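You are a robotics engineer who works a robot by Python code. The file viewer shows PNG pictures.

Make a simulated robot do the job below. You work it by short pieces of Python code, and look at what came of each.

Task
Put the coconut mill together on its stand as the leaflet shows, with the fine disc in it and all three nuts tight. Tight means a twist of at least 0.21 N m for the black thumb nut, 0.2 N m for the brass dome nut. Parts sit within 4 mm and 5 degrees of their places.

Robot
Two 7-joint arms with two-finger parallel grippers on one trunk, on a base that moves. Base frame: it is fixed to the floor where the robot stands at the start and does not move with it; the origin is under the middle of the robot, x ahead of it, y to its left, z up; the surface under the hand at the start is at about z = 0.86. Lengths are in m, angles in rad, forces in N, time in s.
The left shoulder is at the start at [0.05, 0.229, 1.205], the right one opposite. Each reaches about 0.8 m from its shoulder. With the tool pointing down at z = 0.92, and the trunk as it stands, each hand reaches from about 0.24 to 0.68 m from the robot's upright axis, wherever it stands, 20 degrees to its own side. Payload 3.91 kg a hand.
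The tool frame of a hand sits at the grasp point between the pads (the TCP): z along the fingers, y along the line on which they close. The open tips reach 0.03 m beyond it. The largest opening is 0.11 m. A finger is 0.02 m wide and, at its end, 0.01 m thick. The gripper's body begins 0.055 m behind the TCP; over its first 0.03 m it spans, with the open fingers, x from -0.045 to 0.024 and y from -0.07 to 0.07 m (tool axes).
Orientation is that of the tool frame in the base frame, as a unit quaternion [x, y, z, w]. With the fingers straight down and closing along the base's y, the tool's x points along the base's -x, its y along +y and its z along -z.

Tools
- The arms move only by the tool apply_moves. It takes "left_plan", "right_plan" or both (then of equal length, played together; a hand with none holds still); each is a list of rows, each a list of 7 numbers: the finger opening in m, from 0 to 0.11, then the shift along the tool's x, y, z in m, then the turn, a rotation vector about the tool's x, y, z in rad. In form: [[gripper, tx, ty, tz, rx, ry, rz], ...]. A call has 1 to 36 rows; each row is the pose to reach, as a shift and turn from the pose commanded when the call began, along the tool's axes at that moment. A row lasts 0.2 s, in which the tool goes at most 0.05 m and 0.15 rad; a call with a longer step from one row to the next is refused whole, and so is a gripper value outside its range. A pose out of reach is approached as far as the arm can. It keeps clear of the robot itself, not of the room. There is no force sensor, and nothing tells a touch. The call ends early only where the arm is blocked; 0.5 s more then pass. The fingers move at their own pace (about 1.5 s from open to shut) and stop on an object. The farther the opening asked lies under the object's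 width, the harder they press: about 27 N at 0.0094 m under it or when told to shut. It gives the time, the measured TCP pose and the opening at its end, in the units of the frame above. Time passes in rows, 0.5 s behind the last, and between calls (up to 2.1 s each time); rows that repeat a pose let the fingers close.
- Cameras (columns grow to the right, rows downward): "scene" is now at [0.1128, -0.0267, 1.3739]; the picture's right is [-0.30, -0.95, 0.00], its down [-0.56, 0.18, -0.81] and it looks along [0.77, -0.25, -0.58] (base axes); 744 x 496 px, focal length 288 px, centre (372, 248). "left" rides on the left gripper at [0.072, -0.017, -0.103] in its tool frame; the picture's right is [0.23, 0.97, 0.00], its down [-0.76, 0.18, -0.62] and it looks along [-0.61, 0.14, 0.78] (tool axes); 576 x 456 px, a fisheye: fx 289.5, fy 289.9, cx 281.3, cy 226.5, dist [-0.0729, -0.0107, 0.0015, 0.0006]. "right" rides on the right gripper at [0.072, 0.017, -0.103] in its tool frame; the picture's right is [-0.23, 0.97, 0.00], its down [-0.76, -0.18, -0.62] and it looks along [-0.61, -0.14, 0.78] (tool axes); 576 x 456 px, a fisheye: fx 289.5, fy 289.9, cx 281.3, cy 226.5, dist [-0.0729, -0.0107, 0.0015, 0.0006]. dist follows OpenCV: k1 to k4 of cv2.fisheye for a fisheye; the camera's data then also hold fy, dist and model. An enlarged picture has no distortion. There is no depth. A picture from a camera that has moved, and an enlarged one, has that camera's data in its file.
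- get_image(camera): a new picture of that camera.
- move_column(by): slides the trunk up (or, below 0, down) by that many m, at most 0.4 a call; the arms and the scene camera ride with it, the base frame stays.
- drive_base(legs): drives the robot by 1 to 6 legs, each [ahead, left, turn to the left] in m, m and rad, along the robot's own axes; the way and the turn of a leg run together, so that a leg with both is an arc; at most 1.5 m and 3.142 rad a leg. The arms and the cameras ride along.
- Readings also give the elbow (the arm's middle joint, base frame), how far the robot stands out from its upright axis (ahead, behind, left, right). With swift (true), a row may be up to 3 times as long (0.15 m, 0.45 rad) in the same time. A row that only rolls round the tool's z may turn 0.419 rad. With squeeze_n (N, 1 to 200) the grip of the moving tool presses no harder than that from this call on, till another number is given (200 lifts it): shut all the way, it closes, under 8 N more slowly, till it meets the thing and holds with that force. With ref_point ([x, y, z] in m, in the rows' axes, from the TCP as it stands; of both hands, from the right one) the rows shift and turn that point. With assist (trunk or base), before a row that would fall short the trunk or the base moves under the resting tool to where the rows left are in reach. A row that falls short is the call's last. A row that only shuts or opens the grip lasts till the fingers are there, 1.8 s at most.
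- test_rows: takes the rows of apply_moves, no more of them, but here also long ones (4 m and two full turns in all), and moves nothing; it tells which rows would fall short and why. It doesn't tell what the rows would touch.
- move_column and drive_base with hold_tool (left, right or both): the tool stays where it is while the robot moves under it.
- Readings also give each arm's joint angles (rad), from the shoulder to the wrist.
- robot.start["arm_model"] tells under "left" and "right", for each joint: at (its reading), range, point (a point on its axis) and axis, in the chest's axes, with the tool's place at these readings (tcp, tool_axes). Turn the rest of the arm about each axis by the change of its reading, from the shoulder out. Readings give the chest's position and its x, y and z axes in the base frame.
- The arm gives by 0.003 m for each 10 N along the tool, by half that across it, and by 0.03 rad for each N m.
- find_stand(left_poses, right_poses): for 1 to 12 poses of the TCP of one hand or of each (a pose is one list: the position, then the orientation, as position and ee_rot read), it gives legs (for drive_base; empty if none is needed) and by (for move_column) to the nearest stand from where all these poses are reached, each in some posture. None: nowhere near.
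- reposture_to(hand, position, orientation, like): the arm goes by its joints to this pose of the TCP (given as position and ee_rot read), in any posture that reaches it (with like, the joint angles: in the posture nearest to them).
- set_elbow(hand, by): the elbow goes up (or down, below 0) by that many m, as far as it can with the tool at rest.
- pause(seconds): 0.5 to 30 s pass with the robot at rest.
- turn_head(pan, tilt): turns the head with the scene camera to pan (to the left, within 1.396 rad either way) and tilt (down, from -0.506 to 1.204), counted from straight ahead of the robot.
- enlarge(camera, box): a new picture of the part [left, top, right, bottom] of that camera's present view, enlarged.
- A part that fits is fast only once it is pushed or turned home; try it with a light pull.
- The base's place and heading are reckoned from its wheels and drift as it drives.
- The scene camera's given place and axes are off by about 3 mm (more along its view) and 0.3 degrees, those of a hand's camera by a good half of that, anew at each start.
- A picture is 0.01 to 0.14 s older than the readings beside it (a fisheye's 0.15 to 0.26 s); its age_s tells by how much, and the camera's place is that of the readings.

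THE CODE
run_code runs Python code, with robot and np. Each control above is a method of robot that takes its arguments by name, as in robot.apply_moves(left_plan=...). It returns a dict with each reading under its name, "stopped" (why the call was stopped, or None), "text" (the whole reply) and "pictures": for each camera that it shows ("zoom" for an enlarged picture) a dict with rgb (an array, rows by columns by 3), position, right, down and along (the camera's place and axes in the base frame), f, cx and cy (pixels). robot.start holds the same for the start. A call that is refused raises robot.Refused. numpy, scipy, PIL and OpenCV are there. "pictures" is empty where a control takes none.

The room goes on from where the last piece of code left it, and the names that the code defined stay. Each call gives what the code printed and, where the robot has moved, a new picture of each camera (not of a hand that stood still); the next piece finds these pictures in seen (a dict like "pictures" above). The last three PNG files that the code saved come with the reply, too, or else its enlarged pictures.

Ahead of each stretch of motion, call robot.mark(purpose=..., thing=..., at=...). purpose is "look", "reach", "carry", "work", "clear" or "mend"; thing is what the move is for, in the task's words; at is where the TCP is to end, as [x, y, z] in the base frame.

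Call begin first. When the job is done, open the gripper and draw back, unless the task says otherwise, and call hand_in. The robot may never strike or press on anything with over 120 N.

Request:
begin()

```text
The code runs in /workdir/runs/start0.
time_s: 0.0
left_position: [0.3521, 0.0122, 1.2845]
left_ee_rot: [0.0, 1.0, 0.0, 0.0]
left_gripper_width: 0.11
left_joint angles: [2.154, 0.267, -1.389, 1.576, 2.162, -1.868, 1.452]
left_elbow: [0.3024, 0.2914, 1.3748]
right_position: [0.3807, -0.2941, 1.2076]
right_ee_rot: [0.0, 1.0, 0.0, 0.0]
right_gripper_width: 0.1101
right_joint angles: [-0.312, 2.269, 0.606, 1.899, -0.887, 1.527, -2.506]
right_elbow: [0.1316, -0.4564, 1.3995]
trunk travel left (down, up): [-0.425, 0.078]
robot x, y, heading: [0.0016, 0.0009, -0.002]
stands out: [0.428, 0.295, 0.353, 0.534]
chest position: [-0.001, 0.0003, 1.2046]
chest axes: [[1.0, 0.0, 0.0], [0.0, 1.0, 0.0], [0.0, 0.0, 1.0]]
head pan, tilt: [-0.311, 0.625]
at 0 s; pictures: scene, right, left
```

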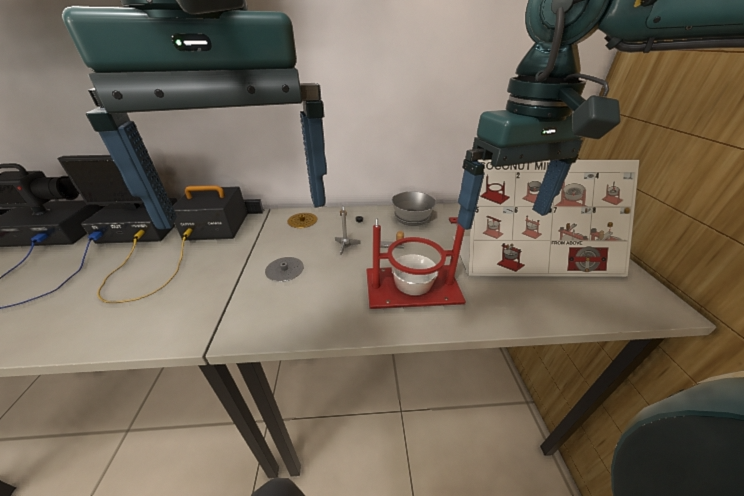

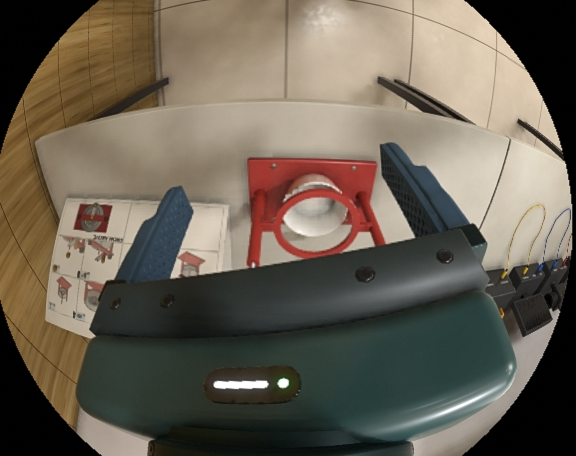

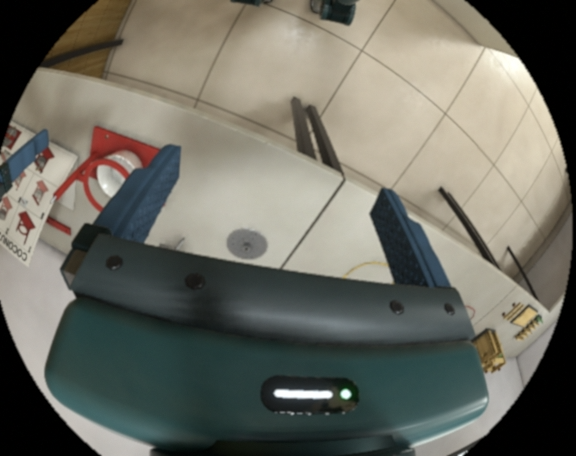

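```python
import json
print({k:v for k,v in robot.start.items() if k not in('pictures','text')})
from PIL import Image
r=robot.enlarge(camera='scene',box=[460,150,650,285]); Image.fromarray(r['pictures']['zoom']['rgb']).save('a.png')
print({k:v for k,v in r['pictures']['zoom'].items() if k!='rgb'}, r['pictures']['zoom']['rgb'].shape)
r=robot.enlarge(camera='scene',box=[255,180,385,295]); Image.fromarray(r['pictures']['zoom']['rgb']).save('b.png')
r=robot.enlarge(camera='scene',box=[350,180,490,320]); Image.fromarray(r['pictures']['zoom']['rgb']).save('c.png')
```

```text
{'stopped': None, 'time_s': 0.0, 'left_position': [0.3521, 0.0122, 1.2845], 'left_ee_rot': [0.0, 1.0, 0.0, 0.0], 'left_gripper_width': 0.11, 'left_joint angles': [2.154, 0.267, -1.389, 1.576, 2.162, -1.868, 1.452], 'left_elbow': [0.3024, 0.2914, 1.3748], 'right_position': [0.3807, -0.2941, 1.2076], 'right_ee_rot': [0.0, 1.0, 0.0, 0.0], 'right_gripper_width': 0.1101, 'right_joint angles': [-0.312, 2.269, 0.606, 1.899, -0.887, 1.527, -2.506], 'right_elbow': [0.1316, -0.4564, 1.3995], 'trunk travel left (down, up)': [-0.425, 0.078], 'robot x, y, heading': [0.0016, 0.0009, -0.002], 'stands out': [0.428, 0.295, 0.353, 0.534], 'chest position': [-0.001, 0.0003, 1.2046], 'chest axes': [[1.0, 0.0, 0.0], [0.0, 1.0, 0.0], [0.0, 0.0, 1.0]], 'head pan, tilt': [-0.311, 0.625], 'arm_model': {'left': {'at': [2.15391, 0.26773, -1.38876, 1.57621, 2.16194, -1.86733, 1.45299], 'range': [[-1.15192, 2.96706], [-0.40143, 2.56563], [-2.56563, 2.56563], [0.03491, 2.51327], [-2.86234, 2.86234], [-2.00713, 2.00713], [-3.00197, 3.00197]], 'point': [[0.05, 0.1646, 0.0], [0.05, 0.229, 0.0], [0.1249, 0.2536, 0.0494], [0.3019, 0.292, 0.1705], [0.3289, 0.206, 0.2091], [0.352, 0.0123, 0.2686], [0.3519, 0.0123, 0.2136]], 'axis': [[0.0,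 -1.0, 0.0], [-0.5506, 0.0, 0.8348], [-0.8051, -0.2645, -0.531], [0.5814, -0.1745, -0.7946], [-0.1132, 0.9499, -0.2914], [-0.993, -0.1181, 0.0007], [0.0008, -0.0007, 1.0]], 'slides': [False, False, False, False, False, False, False], 'tcp': [0.3518, 0.0124, 0.0786], 'tool_axes': [[-1.0, -0.0005, 0.0008], [-0.0005, 1.0, 0.0007], [-0.0008, 0.0007, -1.0]]}, 'right': {'at': [-0.31172, 2.26823, 0.60476, 1.89822, -0.88715, 1.52786, -2.50664], 'range': [[-1.15192, 2.96706], [-0.40143, 2.56563], [-2.56563, 2.56563], [0.03491, 2.51327], [-2.86234, 2.86234], [-2.00713, 2.00713], [-3.00197, 3.00197]], 'point': [[0.05, -0.1646, 0.0], [0.05, -0.229, 0.0], [0.0683, -0.3003, 0.0569], [0.1294, -0.4593, 0.1928], [0.2163, -0.4146, 0.2013], [0.3804, -0.2938, 0.1926], [0.3804, -0.2938, 0.1376]], 'axis': [[0.0, -1.0, 0.0], [-0.9518, 0.0, 0.3067], [0.197, -0.7664, 0.6114], [-0.3478, 0.5284, 0.7745], [0.8046, 0.5923, -0.0427], [-0.5928, 0.8053, -0.0001], [0.0002, 0.0, -1.0]], 'slides': [False, False, False, False, False, False, False], 'tcp': [0.3804, -0.2938, 0.0026], 'tool_axes': [[-1.0, 0.0004, -0.0002], [0.0004, 1.0, 0.0], [0.0002, 0.0, -1.0]]}}}
{'position': array([ 0.1128, -0.0267,  1.3739]), 'right': array([-0.3049, -0.9524,  0.    ]), 'down': array([-0.5572,  0.1784, -0.811 ]), 'along': array([ 0.7724, -0.2473, -0.585 ]), 'f': 1058.9, 'cx': -300.4, 'cy': 360.1, 'age_s': 0.03} (496, 744, 3)
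at 0 s; pictures: a.png, b.png, c.png
```

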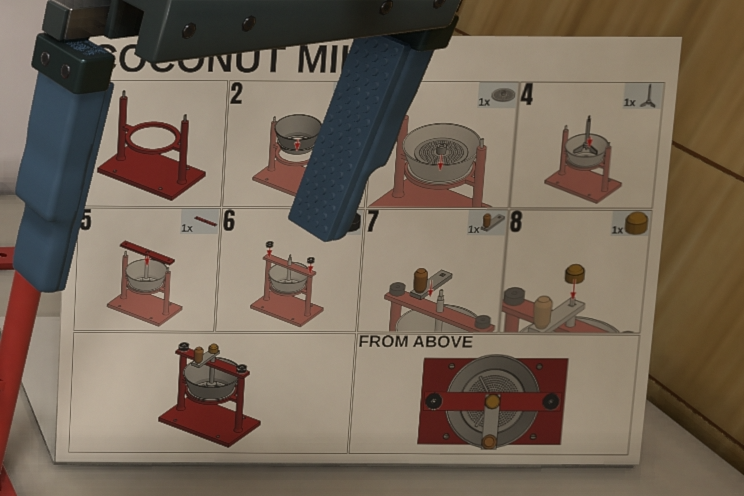

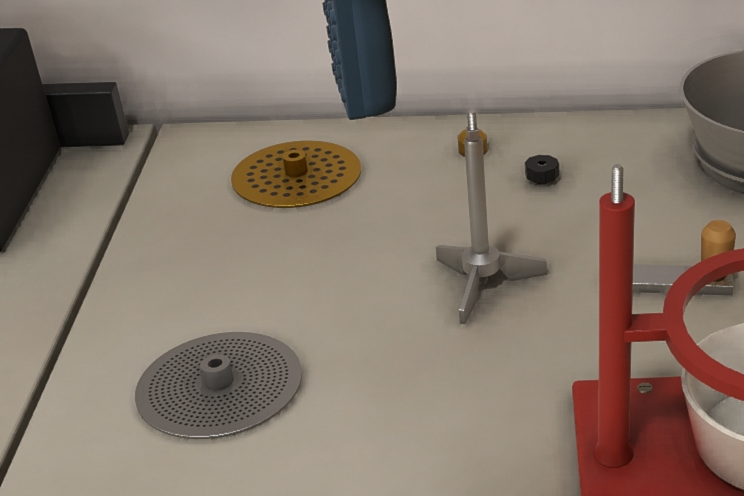

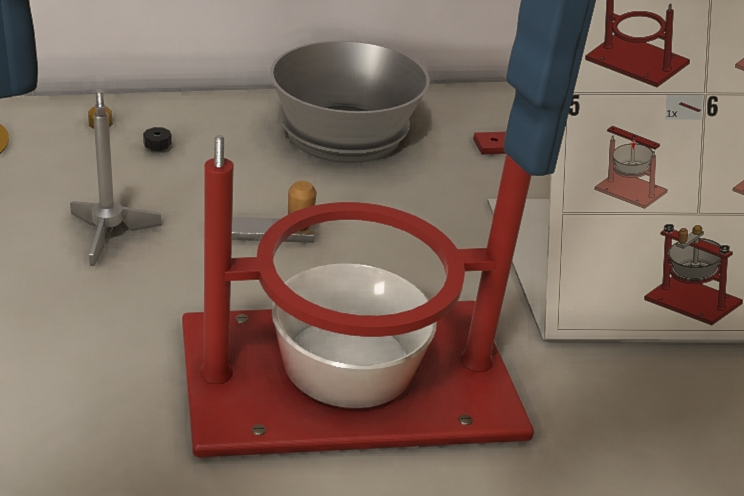

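```python
def Z(cam,box,name=None):
    r=robot.enlarge(camera=cam,box=box); p=r['pictures']['zoom']
    if name: Image.fromarray(p['rgb']).save(name)
    return p
Z('scene',[545,165,635,225],'a.png')
Z('scene',[545,200,635,280],'b.png')
Z('scene',[470,200,560,280],'c.png')
```

```text
at 0 s; pictures: a.png, b.png, c.png
```

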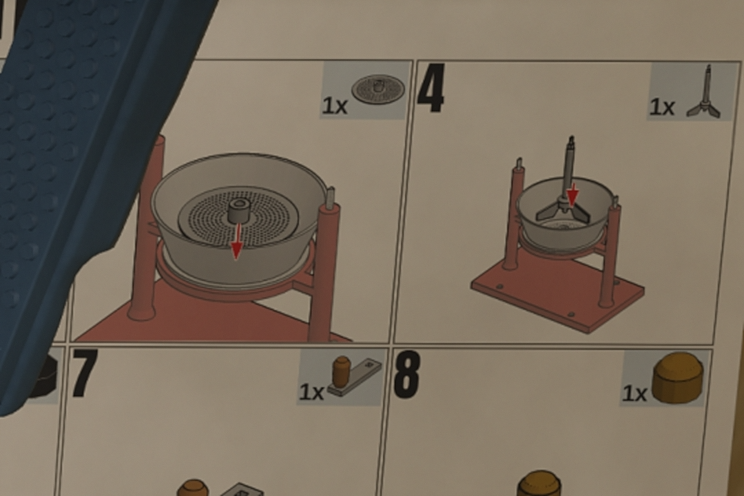

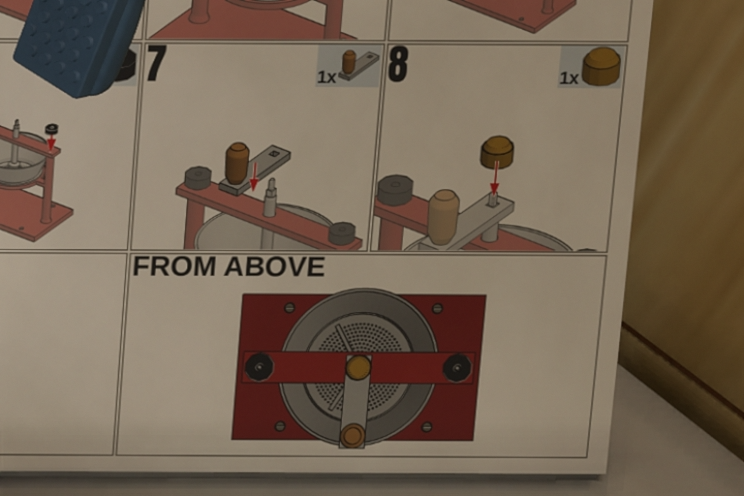

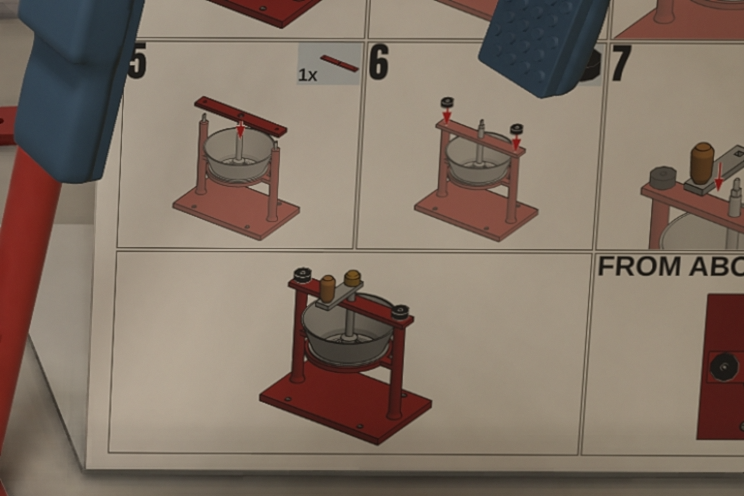

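```python
p=Z('right',[220,130,400,290],'a.png'); print({k:v for k,v in p.items() if k!='rgb'})
p=Z('left',[0,100,200,280],'b.png')
p=Z('scene',[420,190,490,260],'c.png')
print({k:v for k,v in robot.start['pictures']['right'].items() if k!='rgb'})
```

```text
{'position': array([ 0.3079, -0.2783,  1.3119]), 'right': array([ 2.274e-01,  9.738e-01, -3.000e-04]), 'down': array([ 0.7626, -0.1778,  0.622 ]), 'along': array([ 0.6056, -0.1417, -0.783 ]), 'f': 832.4, 'cx': 188.4, 'cy': 344.8, 'age_s': 0.246}
{'position': array([ 0.3079, -0.2783,  1.3119]), 'right': array([ 2.274e-01,  9.738e-01, -3.000e-04]), 'down': array([ 0.7626, -0.1778,  0.622 ]), 'along': array([ 0.6056, -0.1417, -0.783 ]), 'f': 289.5, 'cx': 281.3, 'cy': 226.5, 'fy': 289.9, 'dist': array([-0.0729, -0.0107,  0.0015,  0.0006]), 'model': 'fisheye', 'age_s': 0.246}
at 0 s; pictures: a.png, b.png, c.png
```

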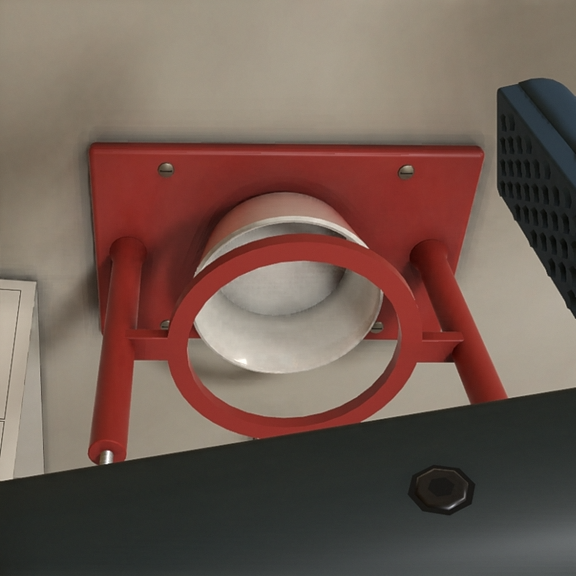

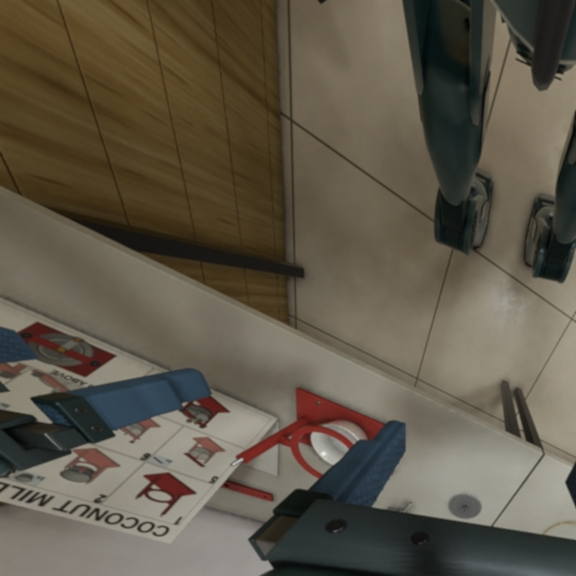

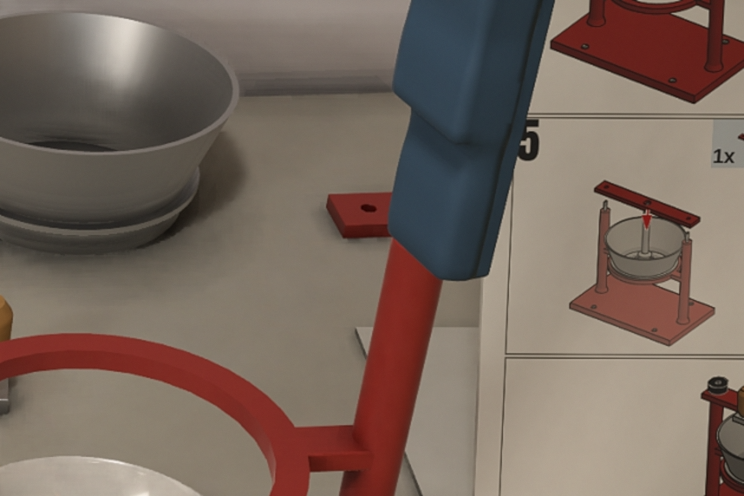

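```python
import cv2
from scipy.spatial.transform import Rotation as Rot
from scipy.optimize import least_squares
np.set_printoptions(precision=4,suppress=True,linewidth=160)
def Rc(p): 
    M=np.array([p['right'],p['down'],p['along']]).T
    u,s,vt=np.linalg.svd(M); return u@vt
def ray(p,uv):
    uv=np.array(uv,float)
    if p.get('model')=='fisheye':
        K=np.array([[p['f'],0,p['cx']],[0,p['fy'],p['cy']],[0,0,1]])
        xd=np.array([(uv[0]-p['cx'])/p['f'],(uv[1]-p['cy'])/p['fy']]); td=np.linalg.norm(xd); k=p['dist']; t=td
        for _ in range(30):
            t=t-(t*(1+k[0]*t**2+k[1]*t**4+k[2]*t**6+k[3]*t**8)-td)/(1+3*k[0]*t**2+5*k[1]*t**4+7*k[2]*t**6+9*k[3]*t**8)
        d=np.array([*(xd/td*np.sin(t)),np.cos(t)])
    else:
        d=np.array([(uv[0]-p['cx'])/p['f'],(uv[1]-p['cy'])/p['f'],1.]); d/=np.linalg.norm(d)
    return np.array(p['position'],float),Rc(p)@d
def proj(p,X):
    X=np.asarray(X,float); c=(X-p['position'])@Rc(p)
    if p.get('model')=='fisheye':
        r=np.linalg.norm(c[...,:2],axis=-1); t=np.arctan2(r,c[...,2]); k=p['dist']
        td=t*(1+k[0]*t**2+k[1]*t**4+k[2]*t**6+k[3]*t**8)
        return np.stack([p['cx']+p['f']*td*c[...,0]/r,p['cy']+p['fy']*td*c[...,1]/r],-1)
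    return np.stack([p['cx']+p['f']*c[...,0]/c[...,2],p['cy']+p['f']*c[...,1]/c[...,2]],-1)
def onz(p,uv,z):
    o,d=ray(p,uv); return o+d*(z-o[2])/d[2]
def tri(obs):
    A=np.zeros((3,3));b=np.zeros(3)
    rs=[ray(p,uv) for p,uv in obs]
    for o,d in rs:
        M=np.eye(3)-np.outer(d,d);A+=M;b+=M@o
    X=np.linalg.solve(A,b)
    return X,[round(float(np.linalg.norm(np.cross(X-o,d)))*1000,2) for o,d in rs]
S0=robot.start['pictures']
sB=Z('scene',[255,180,385,295]); sC=Z('scene',[350,180,490,320]); rA=Z('right',[220,130,400,290])
# screws
for a,b in [((259,430),(406,172)),((466,420),(166,170)),((242,318),(378,327))]:
    print(tri([(sC,a),(rA,b)]))
print('corners')
for a,b in [((194,447),(484,149)),((534,430),(90,146))]:
    print(tri([(sC,a),(rA,b)]))
for n,uv in dict(fine=(218,385),coarse=(296,174),rotor=(482,275),dome=(472,148),nut=(542,175)).items(): print(n,onz(sB,uv,0.86))
for n,uv in dict(bowl=(348,125),crankknob=(302,230),crankend=(232,230),bar=(490,145)).items(): print(n,onz(sC,uv,0.86))
for uv in [(205,358),(715,328),(270,208),(440,203),(470,275),(628,276)]: print(uv,onz(S0['scene'],uv,0.86))
```

```text
(array([ 0.549 , -0.2067,  0.8803]), [1.36, 1.36])
(array([ 0.515 , -0.3394,  0.8822]), [0.53, 0.53])
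(array([ 0.6542, -0.2324,  0.8845]), [1.91, 1.91])
corners
(array([ 0.5466, -0.1622,  0.8797]), [2.88, 2.88])
(array([ 0.4909, -0.3759,  0.8846]), [1.27, 1.27])
fine [0.7695 0.0177 0.86  ]
coarse [ 1.0242 -0.0615  0.86  ]
rotor [ 0.8379 -0.1723  0.86  ]
dome [ 1.0227 -0.2079  0.86  ]
nut [ 0.9615 -0.252   0.86  ]
bowl [ 0.9384 -0.4476  0.86  ]
crankknob [ 0.7801 -0.3321  0.86  ]
crankend [ 0.7988 -0.2739  0.86  ]
bar [ 0.8588 -0.5647  0.86  ]
(205, 358) [0.5358 0.1874 0.86  ]
(715, 328) [ 0.2745 -0.8711  0.86  ]
(270, 208) [1.1544 0.044  0.86  ]
(440, 203) [ 0.9956 -0.5871  0.86  ]
(470, 275) [ 0.5921 -0.4577  0.86  ]
(628, 276) [ 0.4592 -0.8596  0.86  ]
at 0 s; pictures: 011_zoom.png, 012_zoom.png, 013_zoom.png
```

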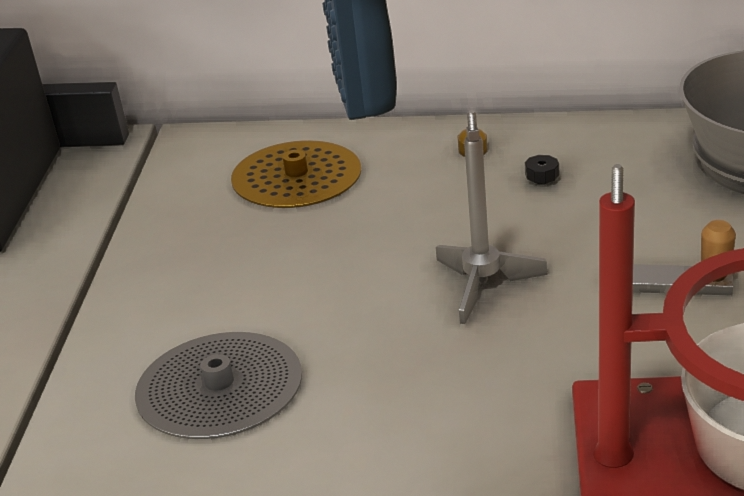

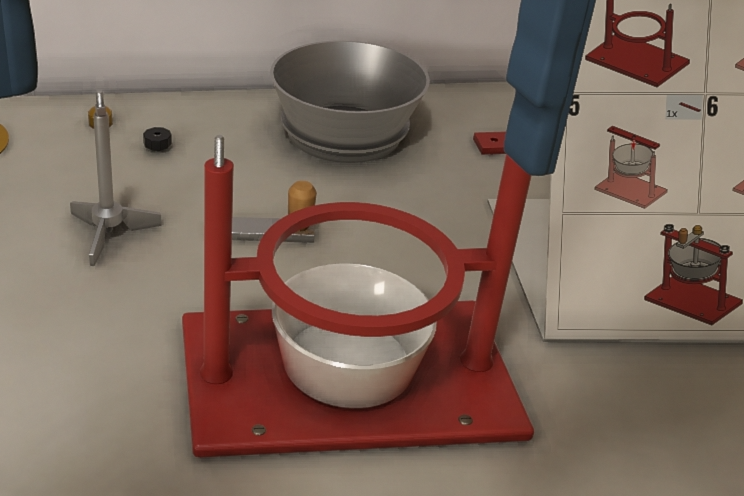

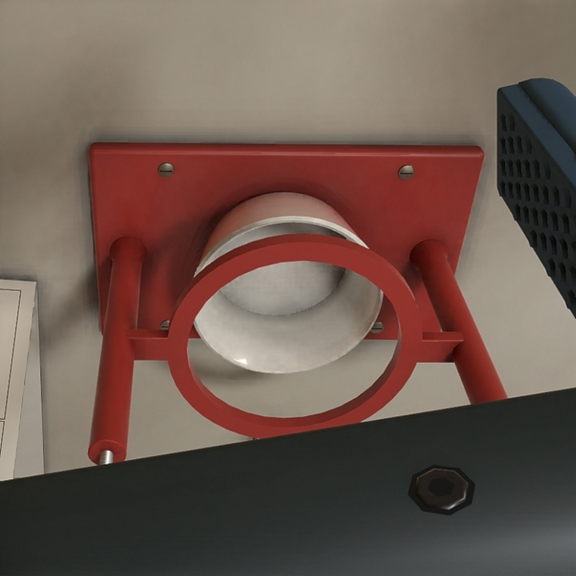

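```python
lA=Z('left',[180,0,400,120],'a.png'); 
rB=Z('right',[180,0,400,120],'b.png')
lB=Z('left',[0,0,250,200],'c.png')
print(robot.start['text'])
def quat(R): return Rot.from_matrix(R).as_quat()
def Rtool(yaw,tilt=0):
    # fingers down, tool x toward -heading ; tilt>0: fingertips lean ahead (away from the robot)
    return (Rot.from_euler('z',yaw)*Rot.from_euler('y',-tilt)*Rot.from_quat([0,1,0,0])).as_matrix()
print(Rtool(0,0.5))
for t in (0,0.3,0.6,0.9):
    print(t,robot.find_stand(left_poses=[[1.005,-0.205,0.885,*quat(Rtool(-0.24,t))]])['text'])
```

```text
time_s: 0.0
left_position: [0.3521, 0.0122, 1.2845]
left_ee_rot: [0.0, 1.0, 0.0, 0.0]
left_gripper_width: 0.11
left_joint angles: [2.154, 0.267, -1.389, 1.576, 2.162, -1.868, 1.452]
left_elbow: [0.3024, 0.2914, 1.3748]
right_position: [0.3807, -0.2941, 1.2076]
right_ee_rot: [0.0, 1.0, 0.0, 0.0]
right_gripper_width: 0.1101
right_joint angles: [-0.312, 2.269, 0.606, 1.899, -0.887, 1.527, -2.506]
right_elbow: [0.1316, -0.4564, 1.3995]
trunk travel left (down, up): [-0.425, 0.078]
robot x, y, heading: [0.0016, 0.0009, -0.002]
stands out: [0.428, 0.295, 0.353, 0.534]
chest position: [-0.001, 0.0003, 1.2046]
chest axes: [[1.0, 0.0, 0.0], [0.0, 1.0, 0.0], [0.0, 0.0, 1.0]]
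head pan, tilt: [-0.311, 0.625]
[[-0.8776  0.      0.4794]
 [ 0.      1.      0.    ]
 [-0.4794  0.     -0.8776]]
0 legs: [[0.225, -0.15, 0.0], [0.0, 0.0, -1.047]]
by: -0.1
0.3 legs: [[0.225, -0.15, 0.0], [0.0, 0.0, -1.047]]
by: -0.1
0.6 legs: [[0.225, -0.075, 0.0], [0.0, 0.0, -1.047]]
by: -0.1
0.9 legs: [[0.3, -0.225, 0.0], [0.0, 0.0, -0.262]]
by: -0.1
at 0 s; pictures: scene, a.png, b.png, c.png
```

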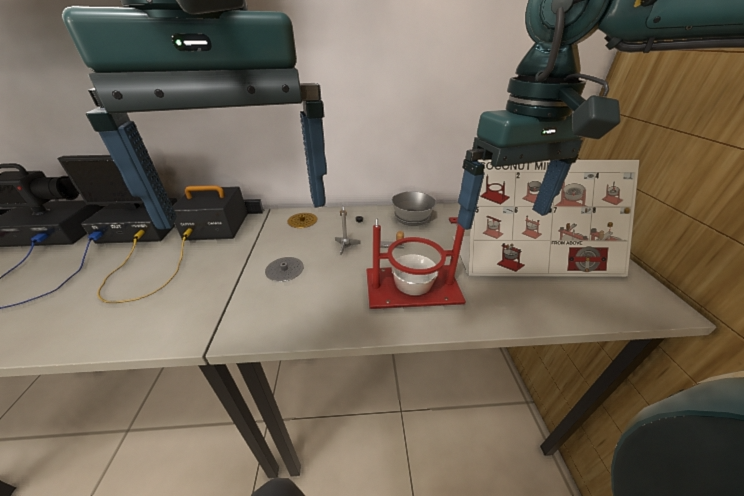

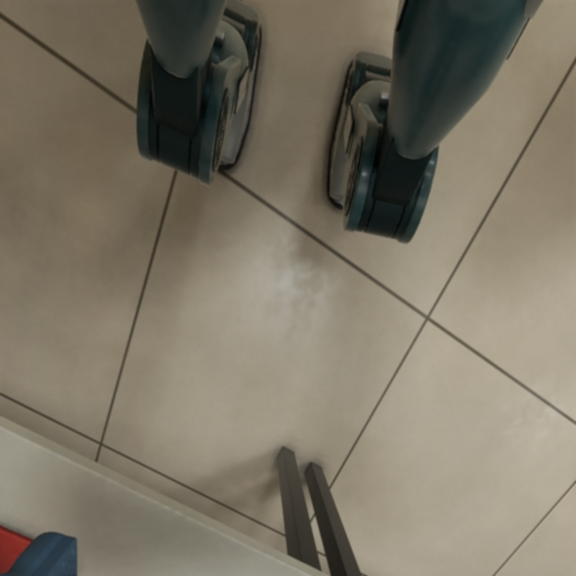

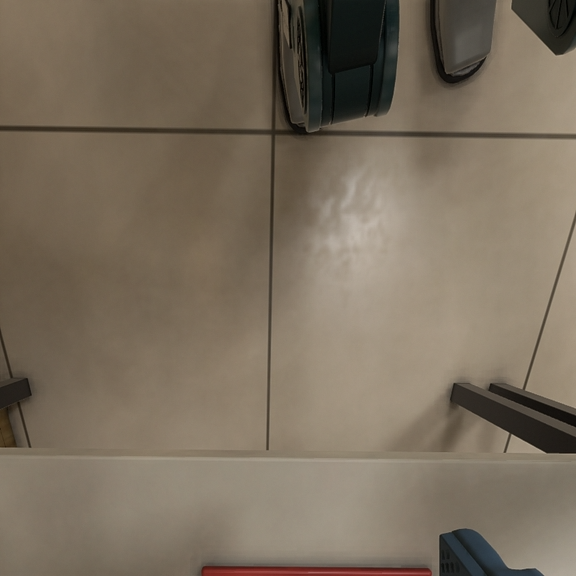

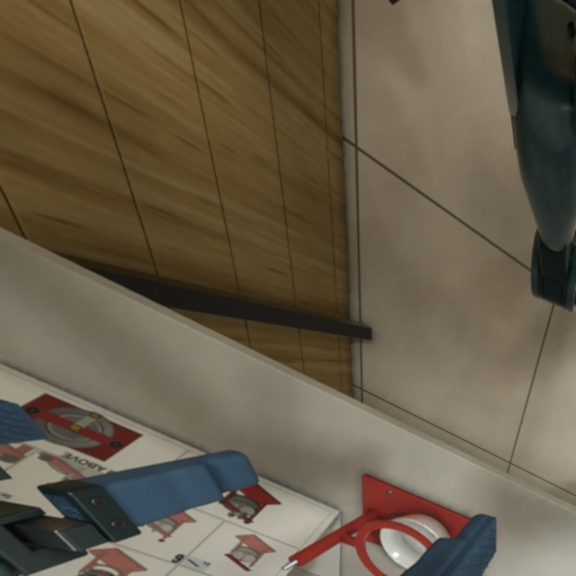

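```python
print('right knee',tri([(lA,(178,172)),(rB,(350,120))]))
print('left knee',tri([(lA,(380,236)),(S0['scene'],(278,480))]))
for z in (0.5,0.6,0.7,0.8): print(z,onz(lA,(380,236),z),onz(lA,(450,60),z))
print('table leg foot',tri([(lA,(287,450)),(rB,(458,392)),(S0['scene'],(295,474))]))
print('corner',tri([(S0['left'],(344,180)),(S0['right'],(510,139)),(S0['scene'],(205,358))]))
print('corner r',tri([(S0['right'],(37,143)),(S0['scene'],(716,328))]))
print('disc',tri([(S0['left'],(247,244)),(sB,(216,372))]))
lC=Z('left',[300,0,576,130],'a.png')
lD=Z('left',[130,0,450,60],'b.png')
```

```text
right knee (array([ 0.1763, -0.1383,  0.4616]), [3.11, 3.11])
left knee (array([0.2386, 0.046 , 1.0075]), [11.24, 11.24])
0.5 [0.1814 0.1401 0.5   ] [0.0226 0.1621 0.5   ]
0.6 [0.1926 0.1238 0.6   ] [0.0518 0.1433 0.6   ]
0.7 [0.2038 0.1075 0.7   ] [0.0809 0.1245 0.7   ]
0.8 [0.215  0.0912 0.8   ] [0.11   0.1057 0.8   ]
table leg foot (array([ 0.5787,  0.1386, -0.0036]), [6.26, 3.13, 4.26])
corner (array([0.5356, 0.1898, 0.8591]), [2.99, 2.59, 2.24])
corner r (array([ 0.2794, -0.8875,  0.8464]), [4.83, 4.83])
disc (array([0.7154, 0.0164, 0.9118]), [2.93, 2.93])
at 0 s; pictures: a.png, b.png
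```

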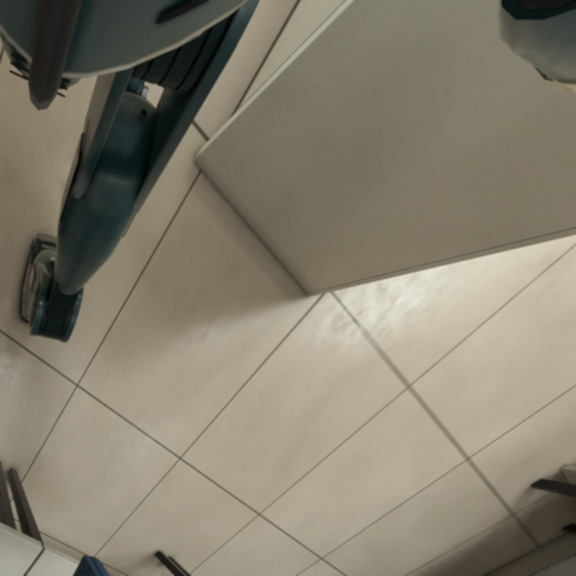

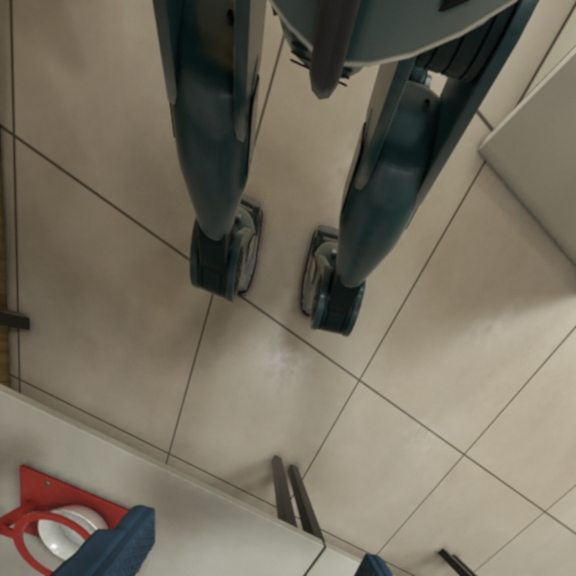

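```python
rC=Z('right',[300,0,576,130],'a.png')
rD=Z('right',[200,0,520,60],'b.png')
for z in (0.8,0.9,1.0,1.1,1.2): print(z,onz(lD,(323,98),z),onz(lD,(380,64),z), onz(S0['scene'],(278,478),z))
```

```text
0.8 [0.0382 0.0096 0.8   ] [0.0062 0.0617 0.8   ] [0.3118 0.0691 0.8   ]
0.9 [0.0796 0.0073 0.9   ] [0.053  0.0504 0.9   ] [0.2771 0.0524 0.9   ]
1.0 [0.121  0.0049 1.    ] [0.0999 0.0392 1.    ] [0.2424 0.0357 1.    ]
1.1 [0.1624 0.0025 1.1   ] [0.1467 0.0279 1.1   ] [0.2078 0.019  1.1   ]
1.2 [0.2038 0.0001 1.2   ] [0.1936 0.0166 1.2   ] [0.1731 0.0023 1.2   ]
at 0 s; pictures: a.png, b.png
```

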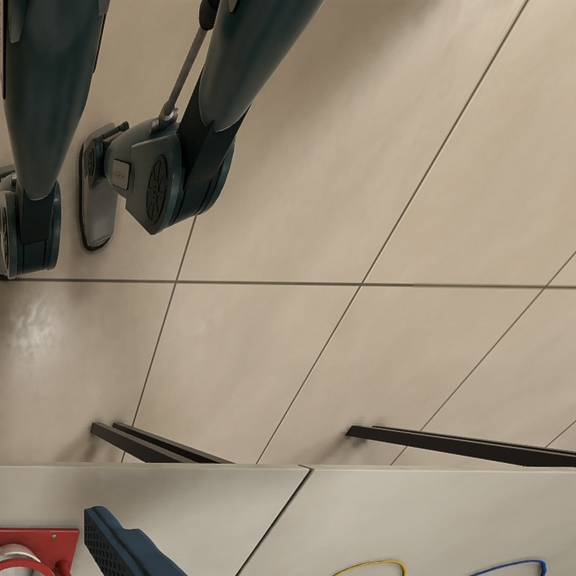

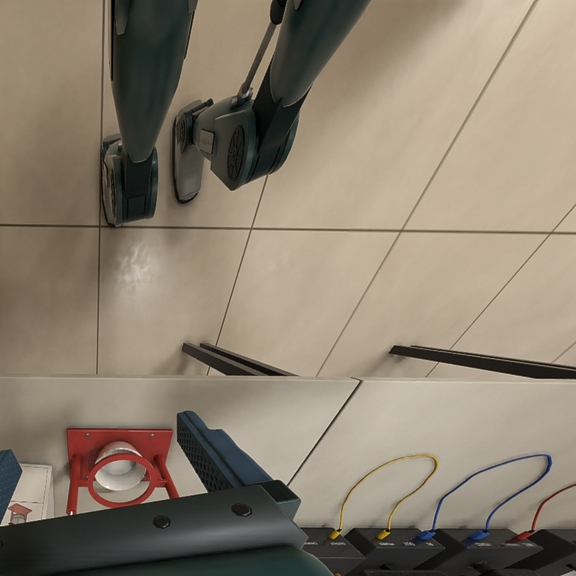

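```python
lE=Z('left',[0,120,130,280],'a.png')
rE=Z('right',[30,180,240,350],'b.png')
sA=Z('scene',[460,150,650,285],'c.png')
```

```text
at 0 s; pictures: a.png, b.png, c.png
```

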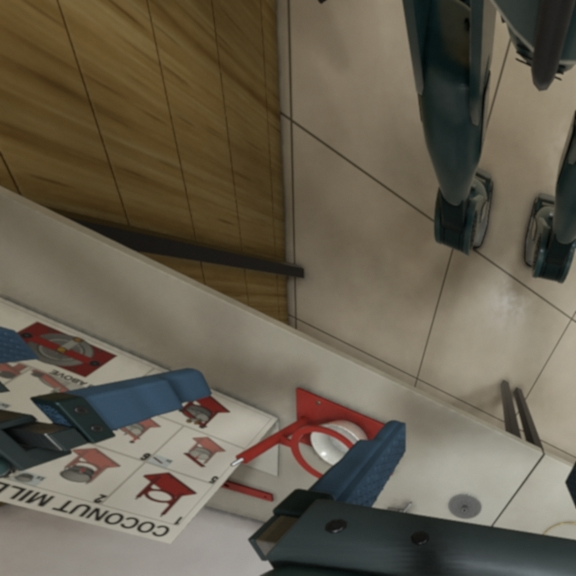

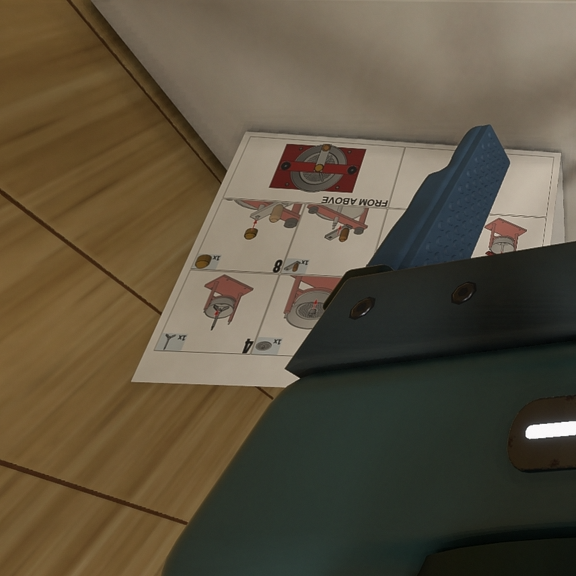

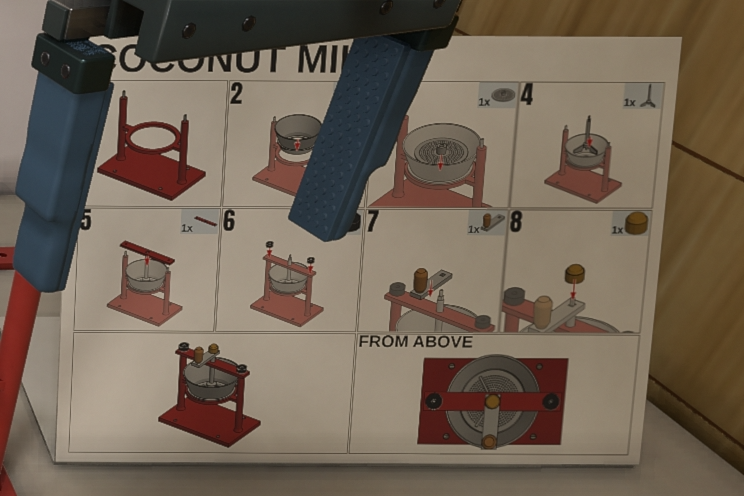

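```python
th=-0.242
U=np.array([np.cos(th),np.sin(th),0]);V=np.array([-np.sin(th),np.cos(th),0])
def uvz(X): return np.array([X@U,X@V,X[2]])
def T(obs):
    X,e=tri(obs); return X,uvz(X),e
print('TR',T([(sA,(682,38)),(rE,(132,381))]))
print('BR',T([(sA,(640,464)),(rE,(246,132))]))
print('BL',T([(sA,(55,461)),(rE,(562,153)),(lE,(279,418))]))
print('stud R',T([(rA,(106,462)),(lE,(233,464))]))
print('post R top',T([(rA,(108,450)),(lE,(240,461))]))
TR=tri([(sA,(682,38)),(rE,(132,381))])[0]
print('TL',uvz(onz(lE,(170,543),TR[2])))
print('foot back L',uvz(onz(lE,(277,475),0.86)),uvz(onz(sC,(488,200),0.86)))
print('bar',uvz(onz(lE,(272,497),0.868)),uvz(onz(lE,(226,484),0.868)),uvz(onz(sC,(476,140),0.868)))
```

```text
TR (array([ 0.6007, -0.9009,  1.1209]), array([ 0.7991, -0.7307,  1.1209]), [3.5, 3.5])
BR (array([ 0.4493, -0.832 ,  0.8743]), array([ 0.6356, -0.7001,  0.8743]), [2.23, 2.23])
BL (array([ 0.583 , -0.4422,  0.866 ]), array([ 0.672 , -0.2896,  0.866 ]), [4.79, 2.29, 4.45])
stud R (array([ 0.572 , -0.378 ,  1.0537]), array([ 0.6459, -0.2299,  1.0537]), [5.51, 5.51])
post R top (array([ 0.5755, -0.3792,  1.0409]), array([ 0.6496, -0.2302,  1.0409]), [4.33, 4.33])
TL [ 0.8285 -0.3022  1.1209]
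foot back L [ 0.8638 -0.3032  0.86  ] [ 0.8725 -0.3115  0.86  ]
bar [ 0.9517 -0.3159  0.868 ] [ 0.955  -0.4271  0.868 ] [ 0.9662 -0.3263  0.868 ]
at 0 s; pictures: none, as the robot has not moved
```

```python
for z in (0.7,0.8,0.85,0.9): print(z,'L outer',onz(lD,(535,0),z),onz(lD,(500,62),z),'R outer(lD)',onz(lD,(153,0),z),'rD',onz(rD,(112,0),z),onz(rD,(198,0),z))
print('lC',[onz(lC,(258,0),z) for z in (0.7,0.8,0.85,0.9)])
AM=robot.start['arm_model']
def fk(side,q,full=False):
    m=AM[side]; R=np.eye(3); t=np.zeros(3); pts=[]
    for i in range(7):
        a=np.array(m['axis'][i]);a/=np.linalg.norm(a);p=np.array(m['point'][i])
        pts.append(R@p+t)
        d=q[i]-m['at'][i]; K=np.array([[0,-a[2],a[1]],[a[2],0,-a[0]],[-a[1],a[0],0]])
        Ri=np.eye(3)+np.sin(d)*K+(1-np.cos(d))*K@K
        t=t+R@(p-Ri@p); R=R@Ri
    P=R@np.array(m['tcp'])+t; M=R@np.array(m['tool_axes']).T
    return (P,M,np.array(pts)) if full else (P,M)
for s in('left','right'):
    print(fk(s,AM[s]['at']))
    print(fk(s,[0,0,0,0.13,0,0,0],True))
```

```text
0.7 L outer [-0.1165  0.2298  0.7   ] [-0.0758  0.2175  0.7   ] R outer(lD) [-0.0155 -0.2019  0.7   ] rD [ 0.0159 -0.1854  0.7   ] [ 0.041  -0.0779  0.7   ]
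0.8 L outer [-0.0586  0.1957  0.8   ] [-0.0238  0.1852  0.8   ] R outer(lD) [ 0.0277 -0.1731  0.8   ] rD [ 0.0636 -0.2006  0.8   ] [ 0.0846 -0.1106  0.8   ]
0.85 L outer [-0.0297  0.1786  0.85  ] [0.0022 0.169  0.85  ] R outer(lD) [ 0.0493 -0.1587  0.85  ] rD [ 0.0874 -0.2082  0.85  ] [ 0.1064 -0.127   0.85  ]
0.9 L outer [-0.0007  0.1616  0.9   ] [0.0281 0.1528 0.9   ] R outer(lD) [ 0.0709 -0.1443  0.9   ] rD [ 0.1113 -0.2158  0.9   ] [ 0.1282 -0.1434  0.9   ]
lC [array([-0.1245,  0.2336,  0.7   ]), array([-0.0655,  0.1989,  0.8   ]), array([-0.0359,  0.1816,  0.85  ]), array([-0.0064,  0.1643,  0.9   ])]
(array([0.3518, 0.0124, 0.0786]), array([[-1.    , -0.0005, -0.0008],
       [-0.0005,  1.    ,  0.0007],
       [ 0.0008,  0.0007, -1.    ]]))
(array([ 0.1138,  0.2289, -0.7984]), array([[-0.9916,  0.0002,  0.1296],
       [ 0.0001,  1.    , -0.0001],
       [-0.1296, -0.0001, -0.9916]]), array([[ 0.05  ,  0.1646,  0.    ],
       [ 0.05  ,  0.229 ,  0.    ],
       [ 0.05  ,  0.229 , -0.093 ],
       [ 0.07  ,  0.229 , -0.31  ],
       [ 0.0626,  0.229 , -0.4078],
       [ 0.0891,  0.2289, -0.61  ],
       [ 0.0963,  0.2289, -0.6645]]))
(array([ 0.3804, -0.2938,  0.0026]), array([[-1.    ,  0.0004,  0.0002],
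       [ 0.0004,  1.    ,  0.    ],
       [-0.0002,  0.    , -1.    ]]))
(array([ 0.1136, -0.2291, -0.7985]), array([[-0.9916,  0.    ,  0.1296],
       [ 0.    ,  1.    , -0.0001],
       [-0.1296, -0.0001, -0.9916]]), array([[ 0.05  , -0.1646,  0.    ],
       [ 0.05  , -0.229 ,  0.    ],
       [ 0.05  , -0.229 , -0.093 ],
       [ 0.07  , -0.229 , -0.31  ],
       [ 0.0626, -0.229 , -0.4078],
       [ 0.089 , -0.229 , -0.6101],
       [ 0.0961, -0.2291, -0.6646]]))
at 0 s; pictures: none, as the robot has not moved
```

```python
sBowl=Z('scene',[385,185,445,230],'a.png')
sRot=Z('scene',[320,200,390,260],'b.png')
sDisc=Z('scene',[255,250,315,290],'c.png')
print(sBowl['f'],sRot['f'],sDisc['f'])
```

```text
3176.6 2382.5 3573.7
at 0 s; pictures: a.png, b.png, c.png
```

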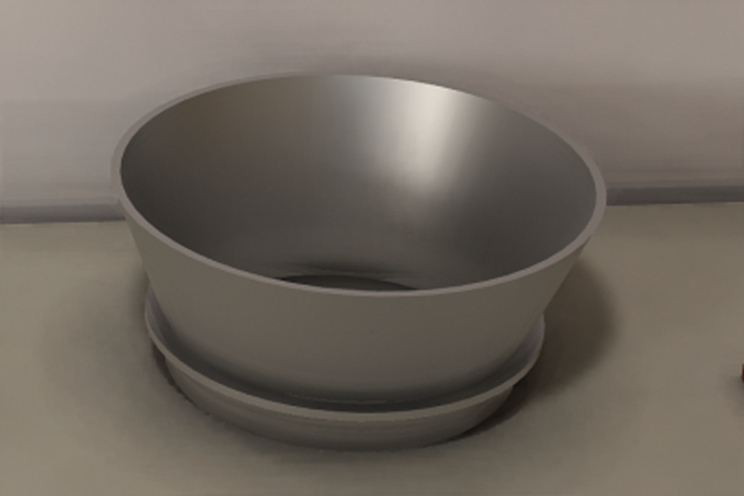

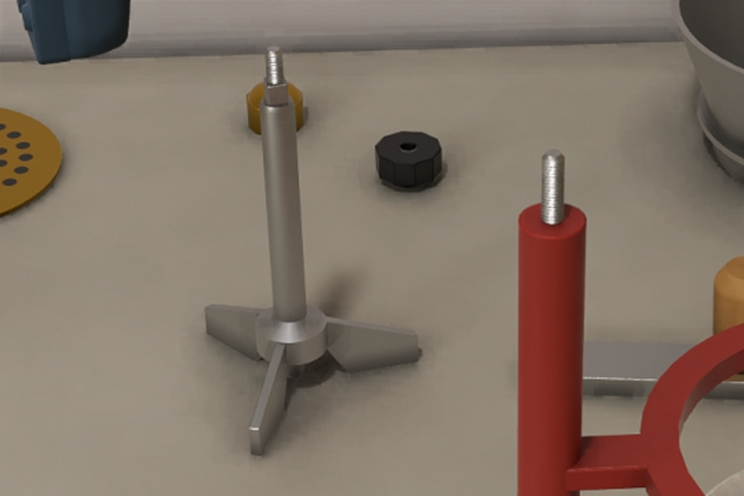

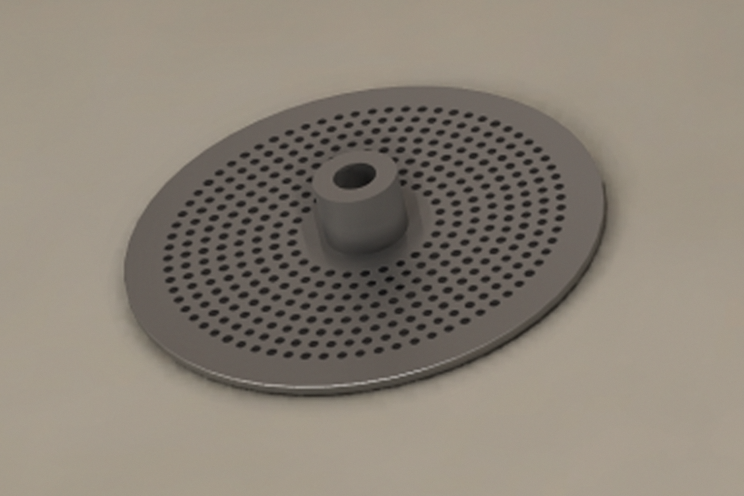

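```python
def fitc(p,pts,z):
    P=np.array([onz(p,uv,z)[:2] for uv in pts])
    A=np.c_[2*P,np.ones(len(P))]; s=np.linalg.lstsq(A,(P**2).sum(1),rcond=None)[0]
    c=s[:2]; r=np.sqrt(s[2]+c@c); return np.array([*c,z]),r,np.std(np.linalg.norm(P-c,axis=1))
def height_at(p,uv,xy):
    o,d=ray(p,uv); t=((np.array(xy[:2])-o[:2])@d[:2])/(d[:2]@d[:2]); return o+t*d
disc=[(124,275),(160,205),(250,130),(420,87),(540,112),(604,190),(560,285),(440,360),(300,386),(180,355)]
print('disc',fitc(sDisc,disc,0.863))
c=fitc(sDisc,disc,0.863)[0]; print('hub top',height_at(sDisc,(354,176),c)); print(fitc(sDisc,[(313,185),(358,150),(398,170),(350,203)],height_at(sDisc,(354,176),c)[2]),fitc(sDisc,[(333,178),(356,163),(377,173),(352,189)],height_at(sDisc,(354,176),c)[2]))
rim=[(111,170),(160,108),(330,70),(500,100),(606,200),(560,258),(400,295),(250,280),(150,232)]
for z in (0.915,0.92,0.925,0.93): print('rim',fitc(sBowl,rim,z))
fl=[(145,315),(180,368),(260,405),(370,418),(470,402),(530,362),(545,330)]
for z in (0.872,0.876): print('flange',fitc(sBowl,fl,z))
print('skirt',fitc(sBowl,[(168,375),(200,410),(280,441),(360,450),(440,440),(495,412)],0.86))
for n,uv in dict(b1=(207,333),b2=(420,358),b3=(256,455),b1i=(255,360),b2i=(345,372)).items(): print(n,[uvz(onz(sRot,uv,z)) for z in (0.86,0.87)])
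# ring
ringo=[(258,262),(290,216),(360,202),(430,218),(465,262),(440,302),(365,321),(290,305)]
ringo_r=[(168,350),(200,272),(290,235),(385,265),(421,335),(385,410),(290,436),(200,412)]
for z in (0.97,0.975,0.98,0.985,0.99): print(fitc(sC,ringo,z),fitc(rA,ringo_r,z))
```

```text
disc (array([0.7689, 0.016 , 0.863 ]), np.float64(0.051072154452787295), np.float64(0.00076653310551059))
hub top [0.7689 0.0166 0.8782]
(array([0.7687, 0.0162, 0.8782]), np.float64(0.009223571116026641), np.float64(0.00013135510828623734)) (array([0.7688, 0.0163, 0.8782]), np.float64(0.004648890068056196), np.float64(5.739234408803436e-05))
rim (array([ 0.9431, -0.4461,  0.915 ]), np.float64(0.07855322184291785), np.float64(0.0006926815201661054))
rim (array([ 0.934 , -0.4416,  0.92  ]), np.float64(0.07769733579101899), np.float64(0.0006851343255685374))
rim (array([ 0.925, -0.437,  0.925]), np.float64(0.07684144973911826), np.float64(0.0006775871309709712))
rim (array([ 0.9159, -0.4324,  0.93  ]), np.float64(0.07598556368722578), np.float64(0.0006700399363733377))
flange (array([ 0.9307, -0.4394,  0.872 ]), np.float64(0.0640396021029122), np.float64(0.0004534353901801522))
flange (array([ 0.9242, -0.4361,  0.876 ]), np.float64(0.06352922472014821), np.float64(0.0004498216393119886))
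skirt (array([ 0.9252, -0.4365,  0.86  ]), np.float64(0.057019748833557614), np.float64(0.00023708939425286254))
b1 [array([0.8763, 0.0667, 0.86  ]), array([0.8615, 0.0654, 0.87  ])]
b2 [array([ 0.854 , -0.0141,  0.86  ]), array([ 0.8396, -0.0138,  0.87  ])]
b3 [array([0.7975, 0.0465, 0.86  ]), array([0.7842, 0.0456, 0.87  ])]
b1i [array([0.8569, 0.048 , 0.86  ]), array([0.8425, 0.0471, 0.87  ])]
b2i [array([0.8467, 0.0143, 0.86  ]), array([0.8325, 0.014 , 0.87  ])]
(array([ 0.5969, -0.2918,  0.97  ]), np.float64(0.06736788566642933), np.float64(0.002434170913172017)) (array([ 0.5865, -0.2865,  0.97  ]), np.float64(0.06728689517175843), np.float64(0.0017807221608428757))
(array([ 0.5909, -0.2885,  0.975 ]), np.float64(0.06653391827763747), np.float64(0.00240403757678708)) (array([ 0.5824, -0.2864,  0.975 ]), np.float64(0.06630288091069393), np.float64(0.0017546805966304855))
(array([ 0.5849, -0.2853,  0.98  ]), np.float64(0.06569995088885007), np.float64(0.0023739042404022103)) (array([ 0.5784, -0.2863,  0.98  ]), np.float64(0.06531886664962398), np.float64(0.0017286390324181065))
(array([ 0.5789, -0.282 ,  0.985 ]), np.float64(0.0648659835000605), np.float64(0.0023437709040172814)) (array([ 0.5743, -0.2862,  0.985 ]), np.float64(0.06433485238856257), np.float64(0.0017025974682056799))
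(array([ 0.5729, -0.2787,  0.99  ]), np.float64(0.06403201611126691), np.float64(0.0023136375676324067)) (array([ 0.5702, -0.2861,  0.99  ]), np.float64(0.063350838127493), np.float64(0.0016765559039933424))
at 0 s; pictures: none, as the robot has not moved
```

```python
r=robot.test_rows(left_plan=[[0.11,-0.1,0.1,0.1,0,0,0.5]])
print(r.keys()); print(r['text'])
r=robot.test_rows(left_plan=[[0.11,-0.1,0.1,0.1,0,0,0.5],[0.11,-0.4,0.1,0.3,0,0,0.5]])
print(r['text'])
r=robot.test_rows(left_plan=[[0.11,0.15,0.0,0.1,0,0,0]])
print(r['text'])
```

```text
dict_keys(['stopped', 'text', 'every row is in reach', 'pictures'])
every row is in reach
left hand would fall short: row 2 (row 2: the arm is stretched; short by 0.123 m and 0.0 rad; no clear posture reaches the last pose from here; it does with the base 0.2 m ahead and 0.0 to the left; with assist the robot looks for a place from which the rows are in reach)
left hand would fall short: row 1 (row 1: the arm would meet the robot's body; short by 0.026 m and 0.0 rad; the last pose is in reach with the trunk moved by -0.05 m; with assist the robot looks for a place from which the rows are in reach)
at 0 s; pictures: scene
```

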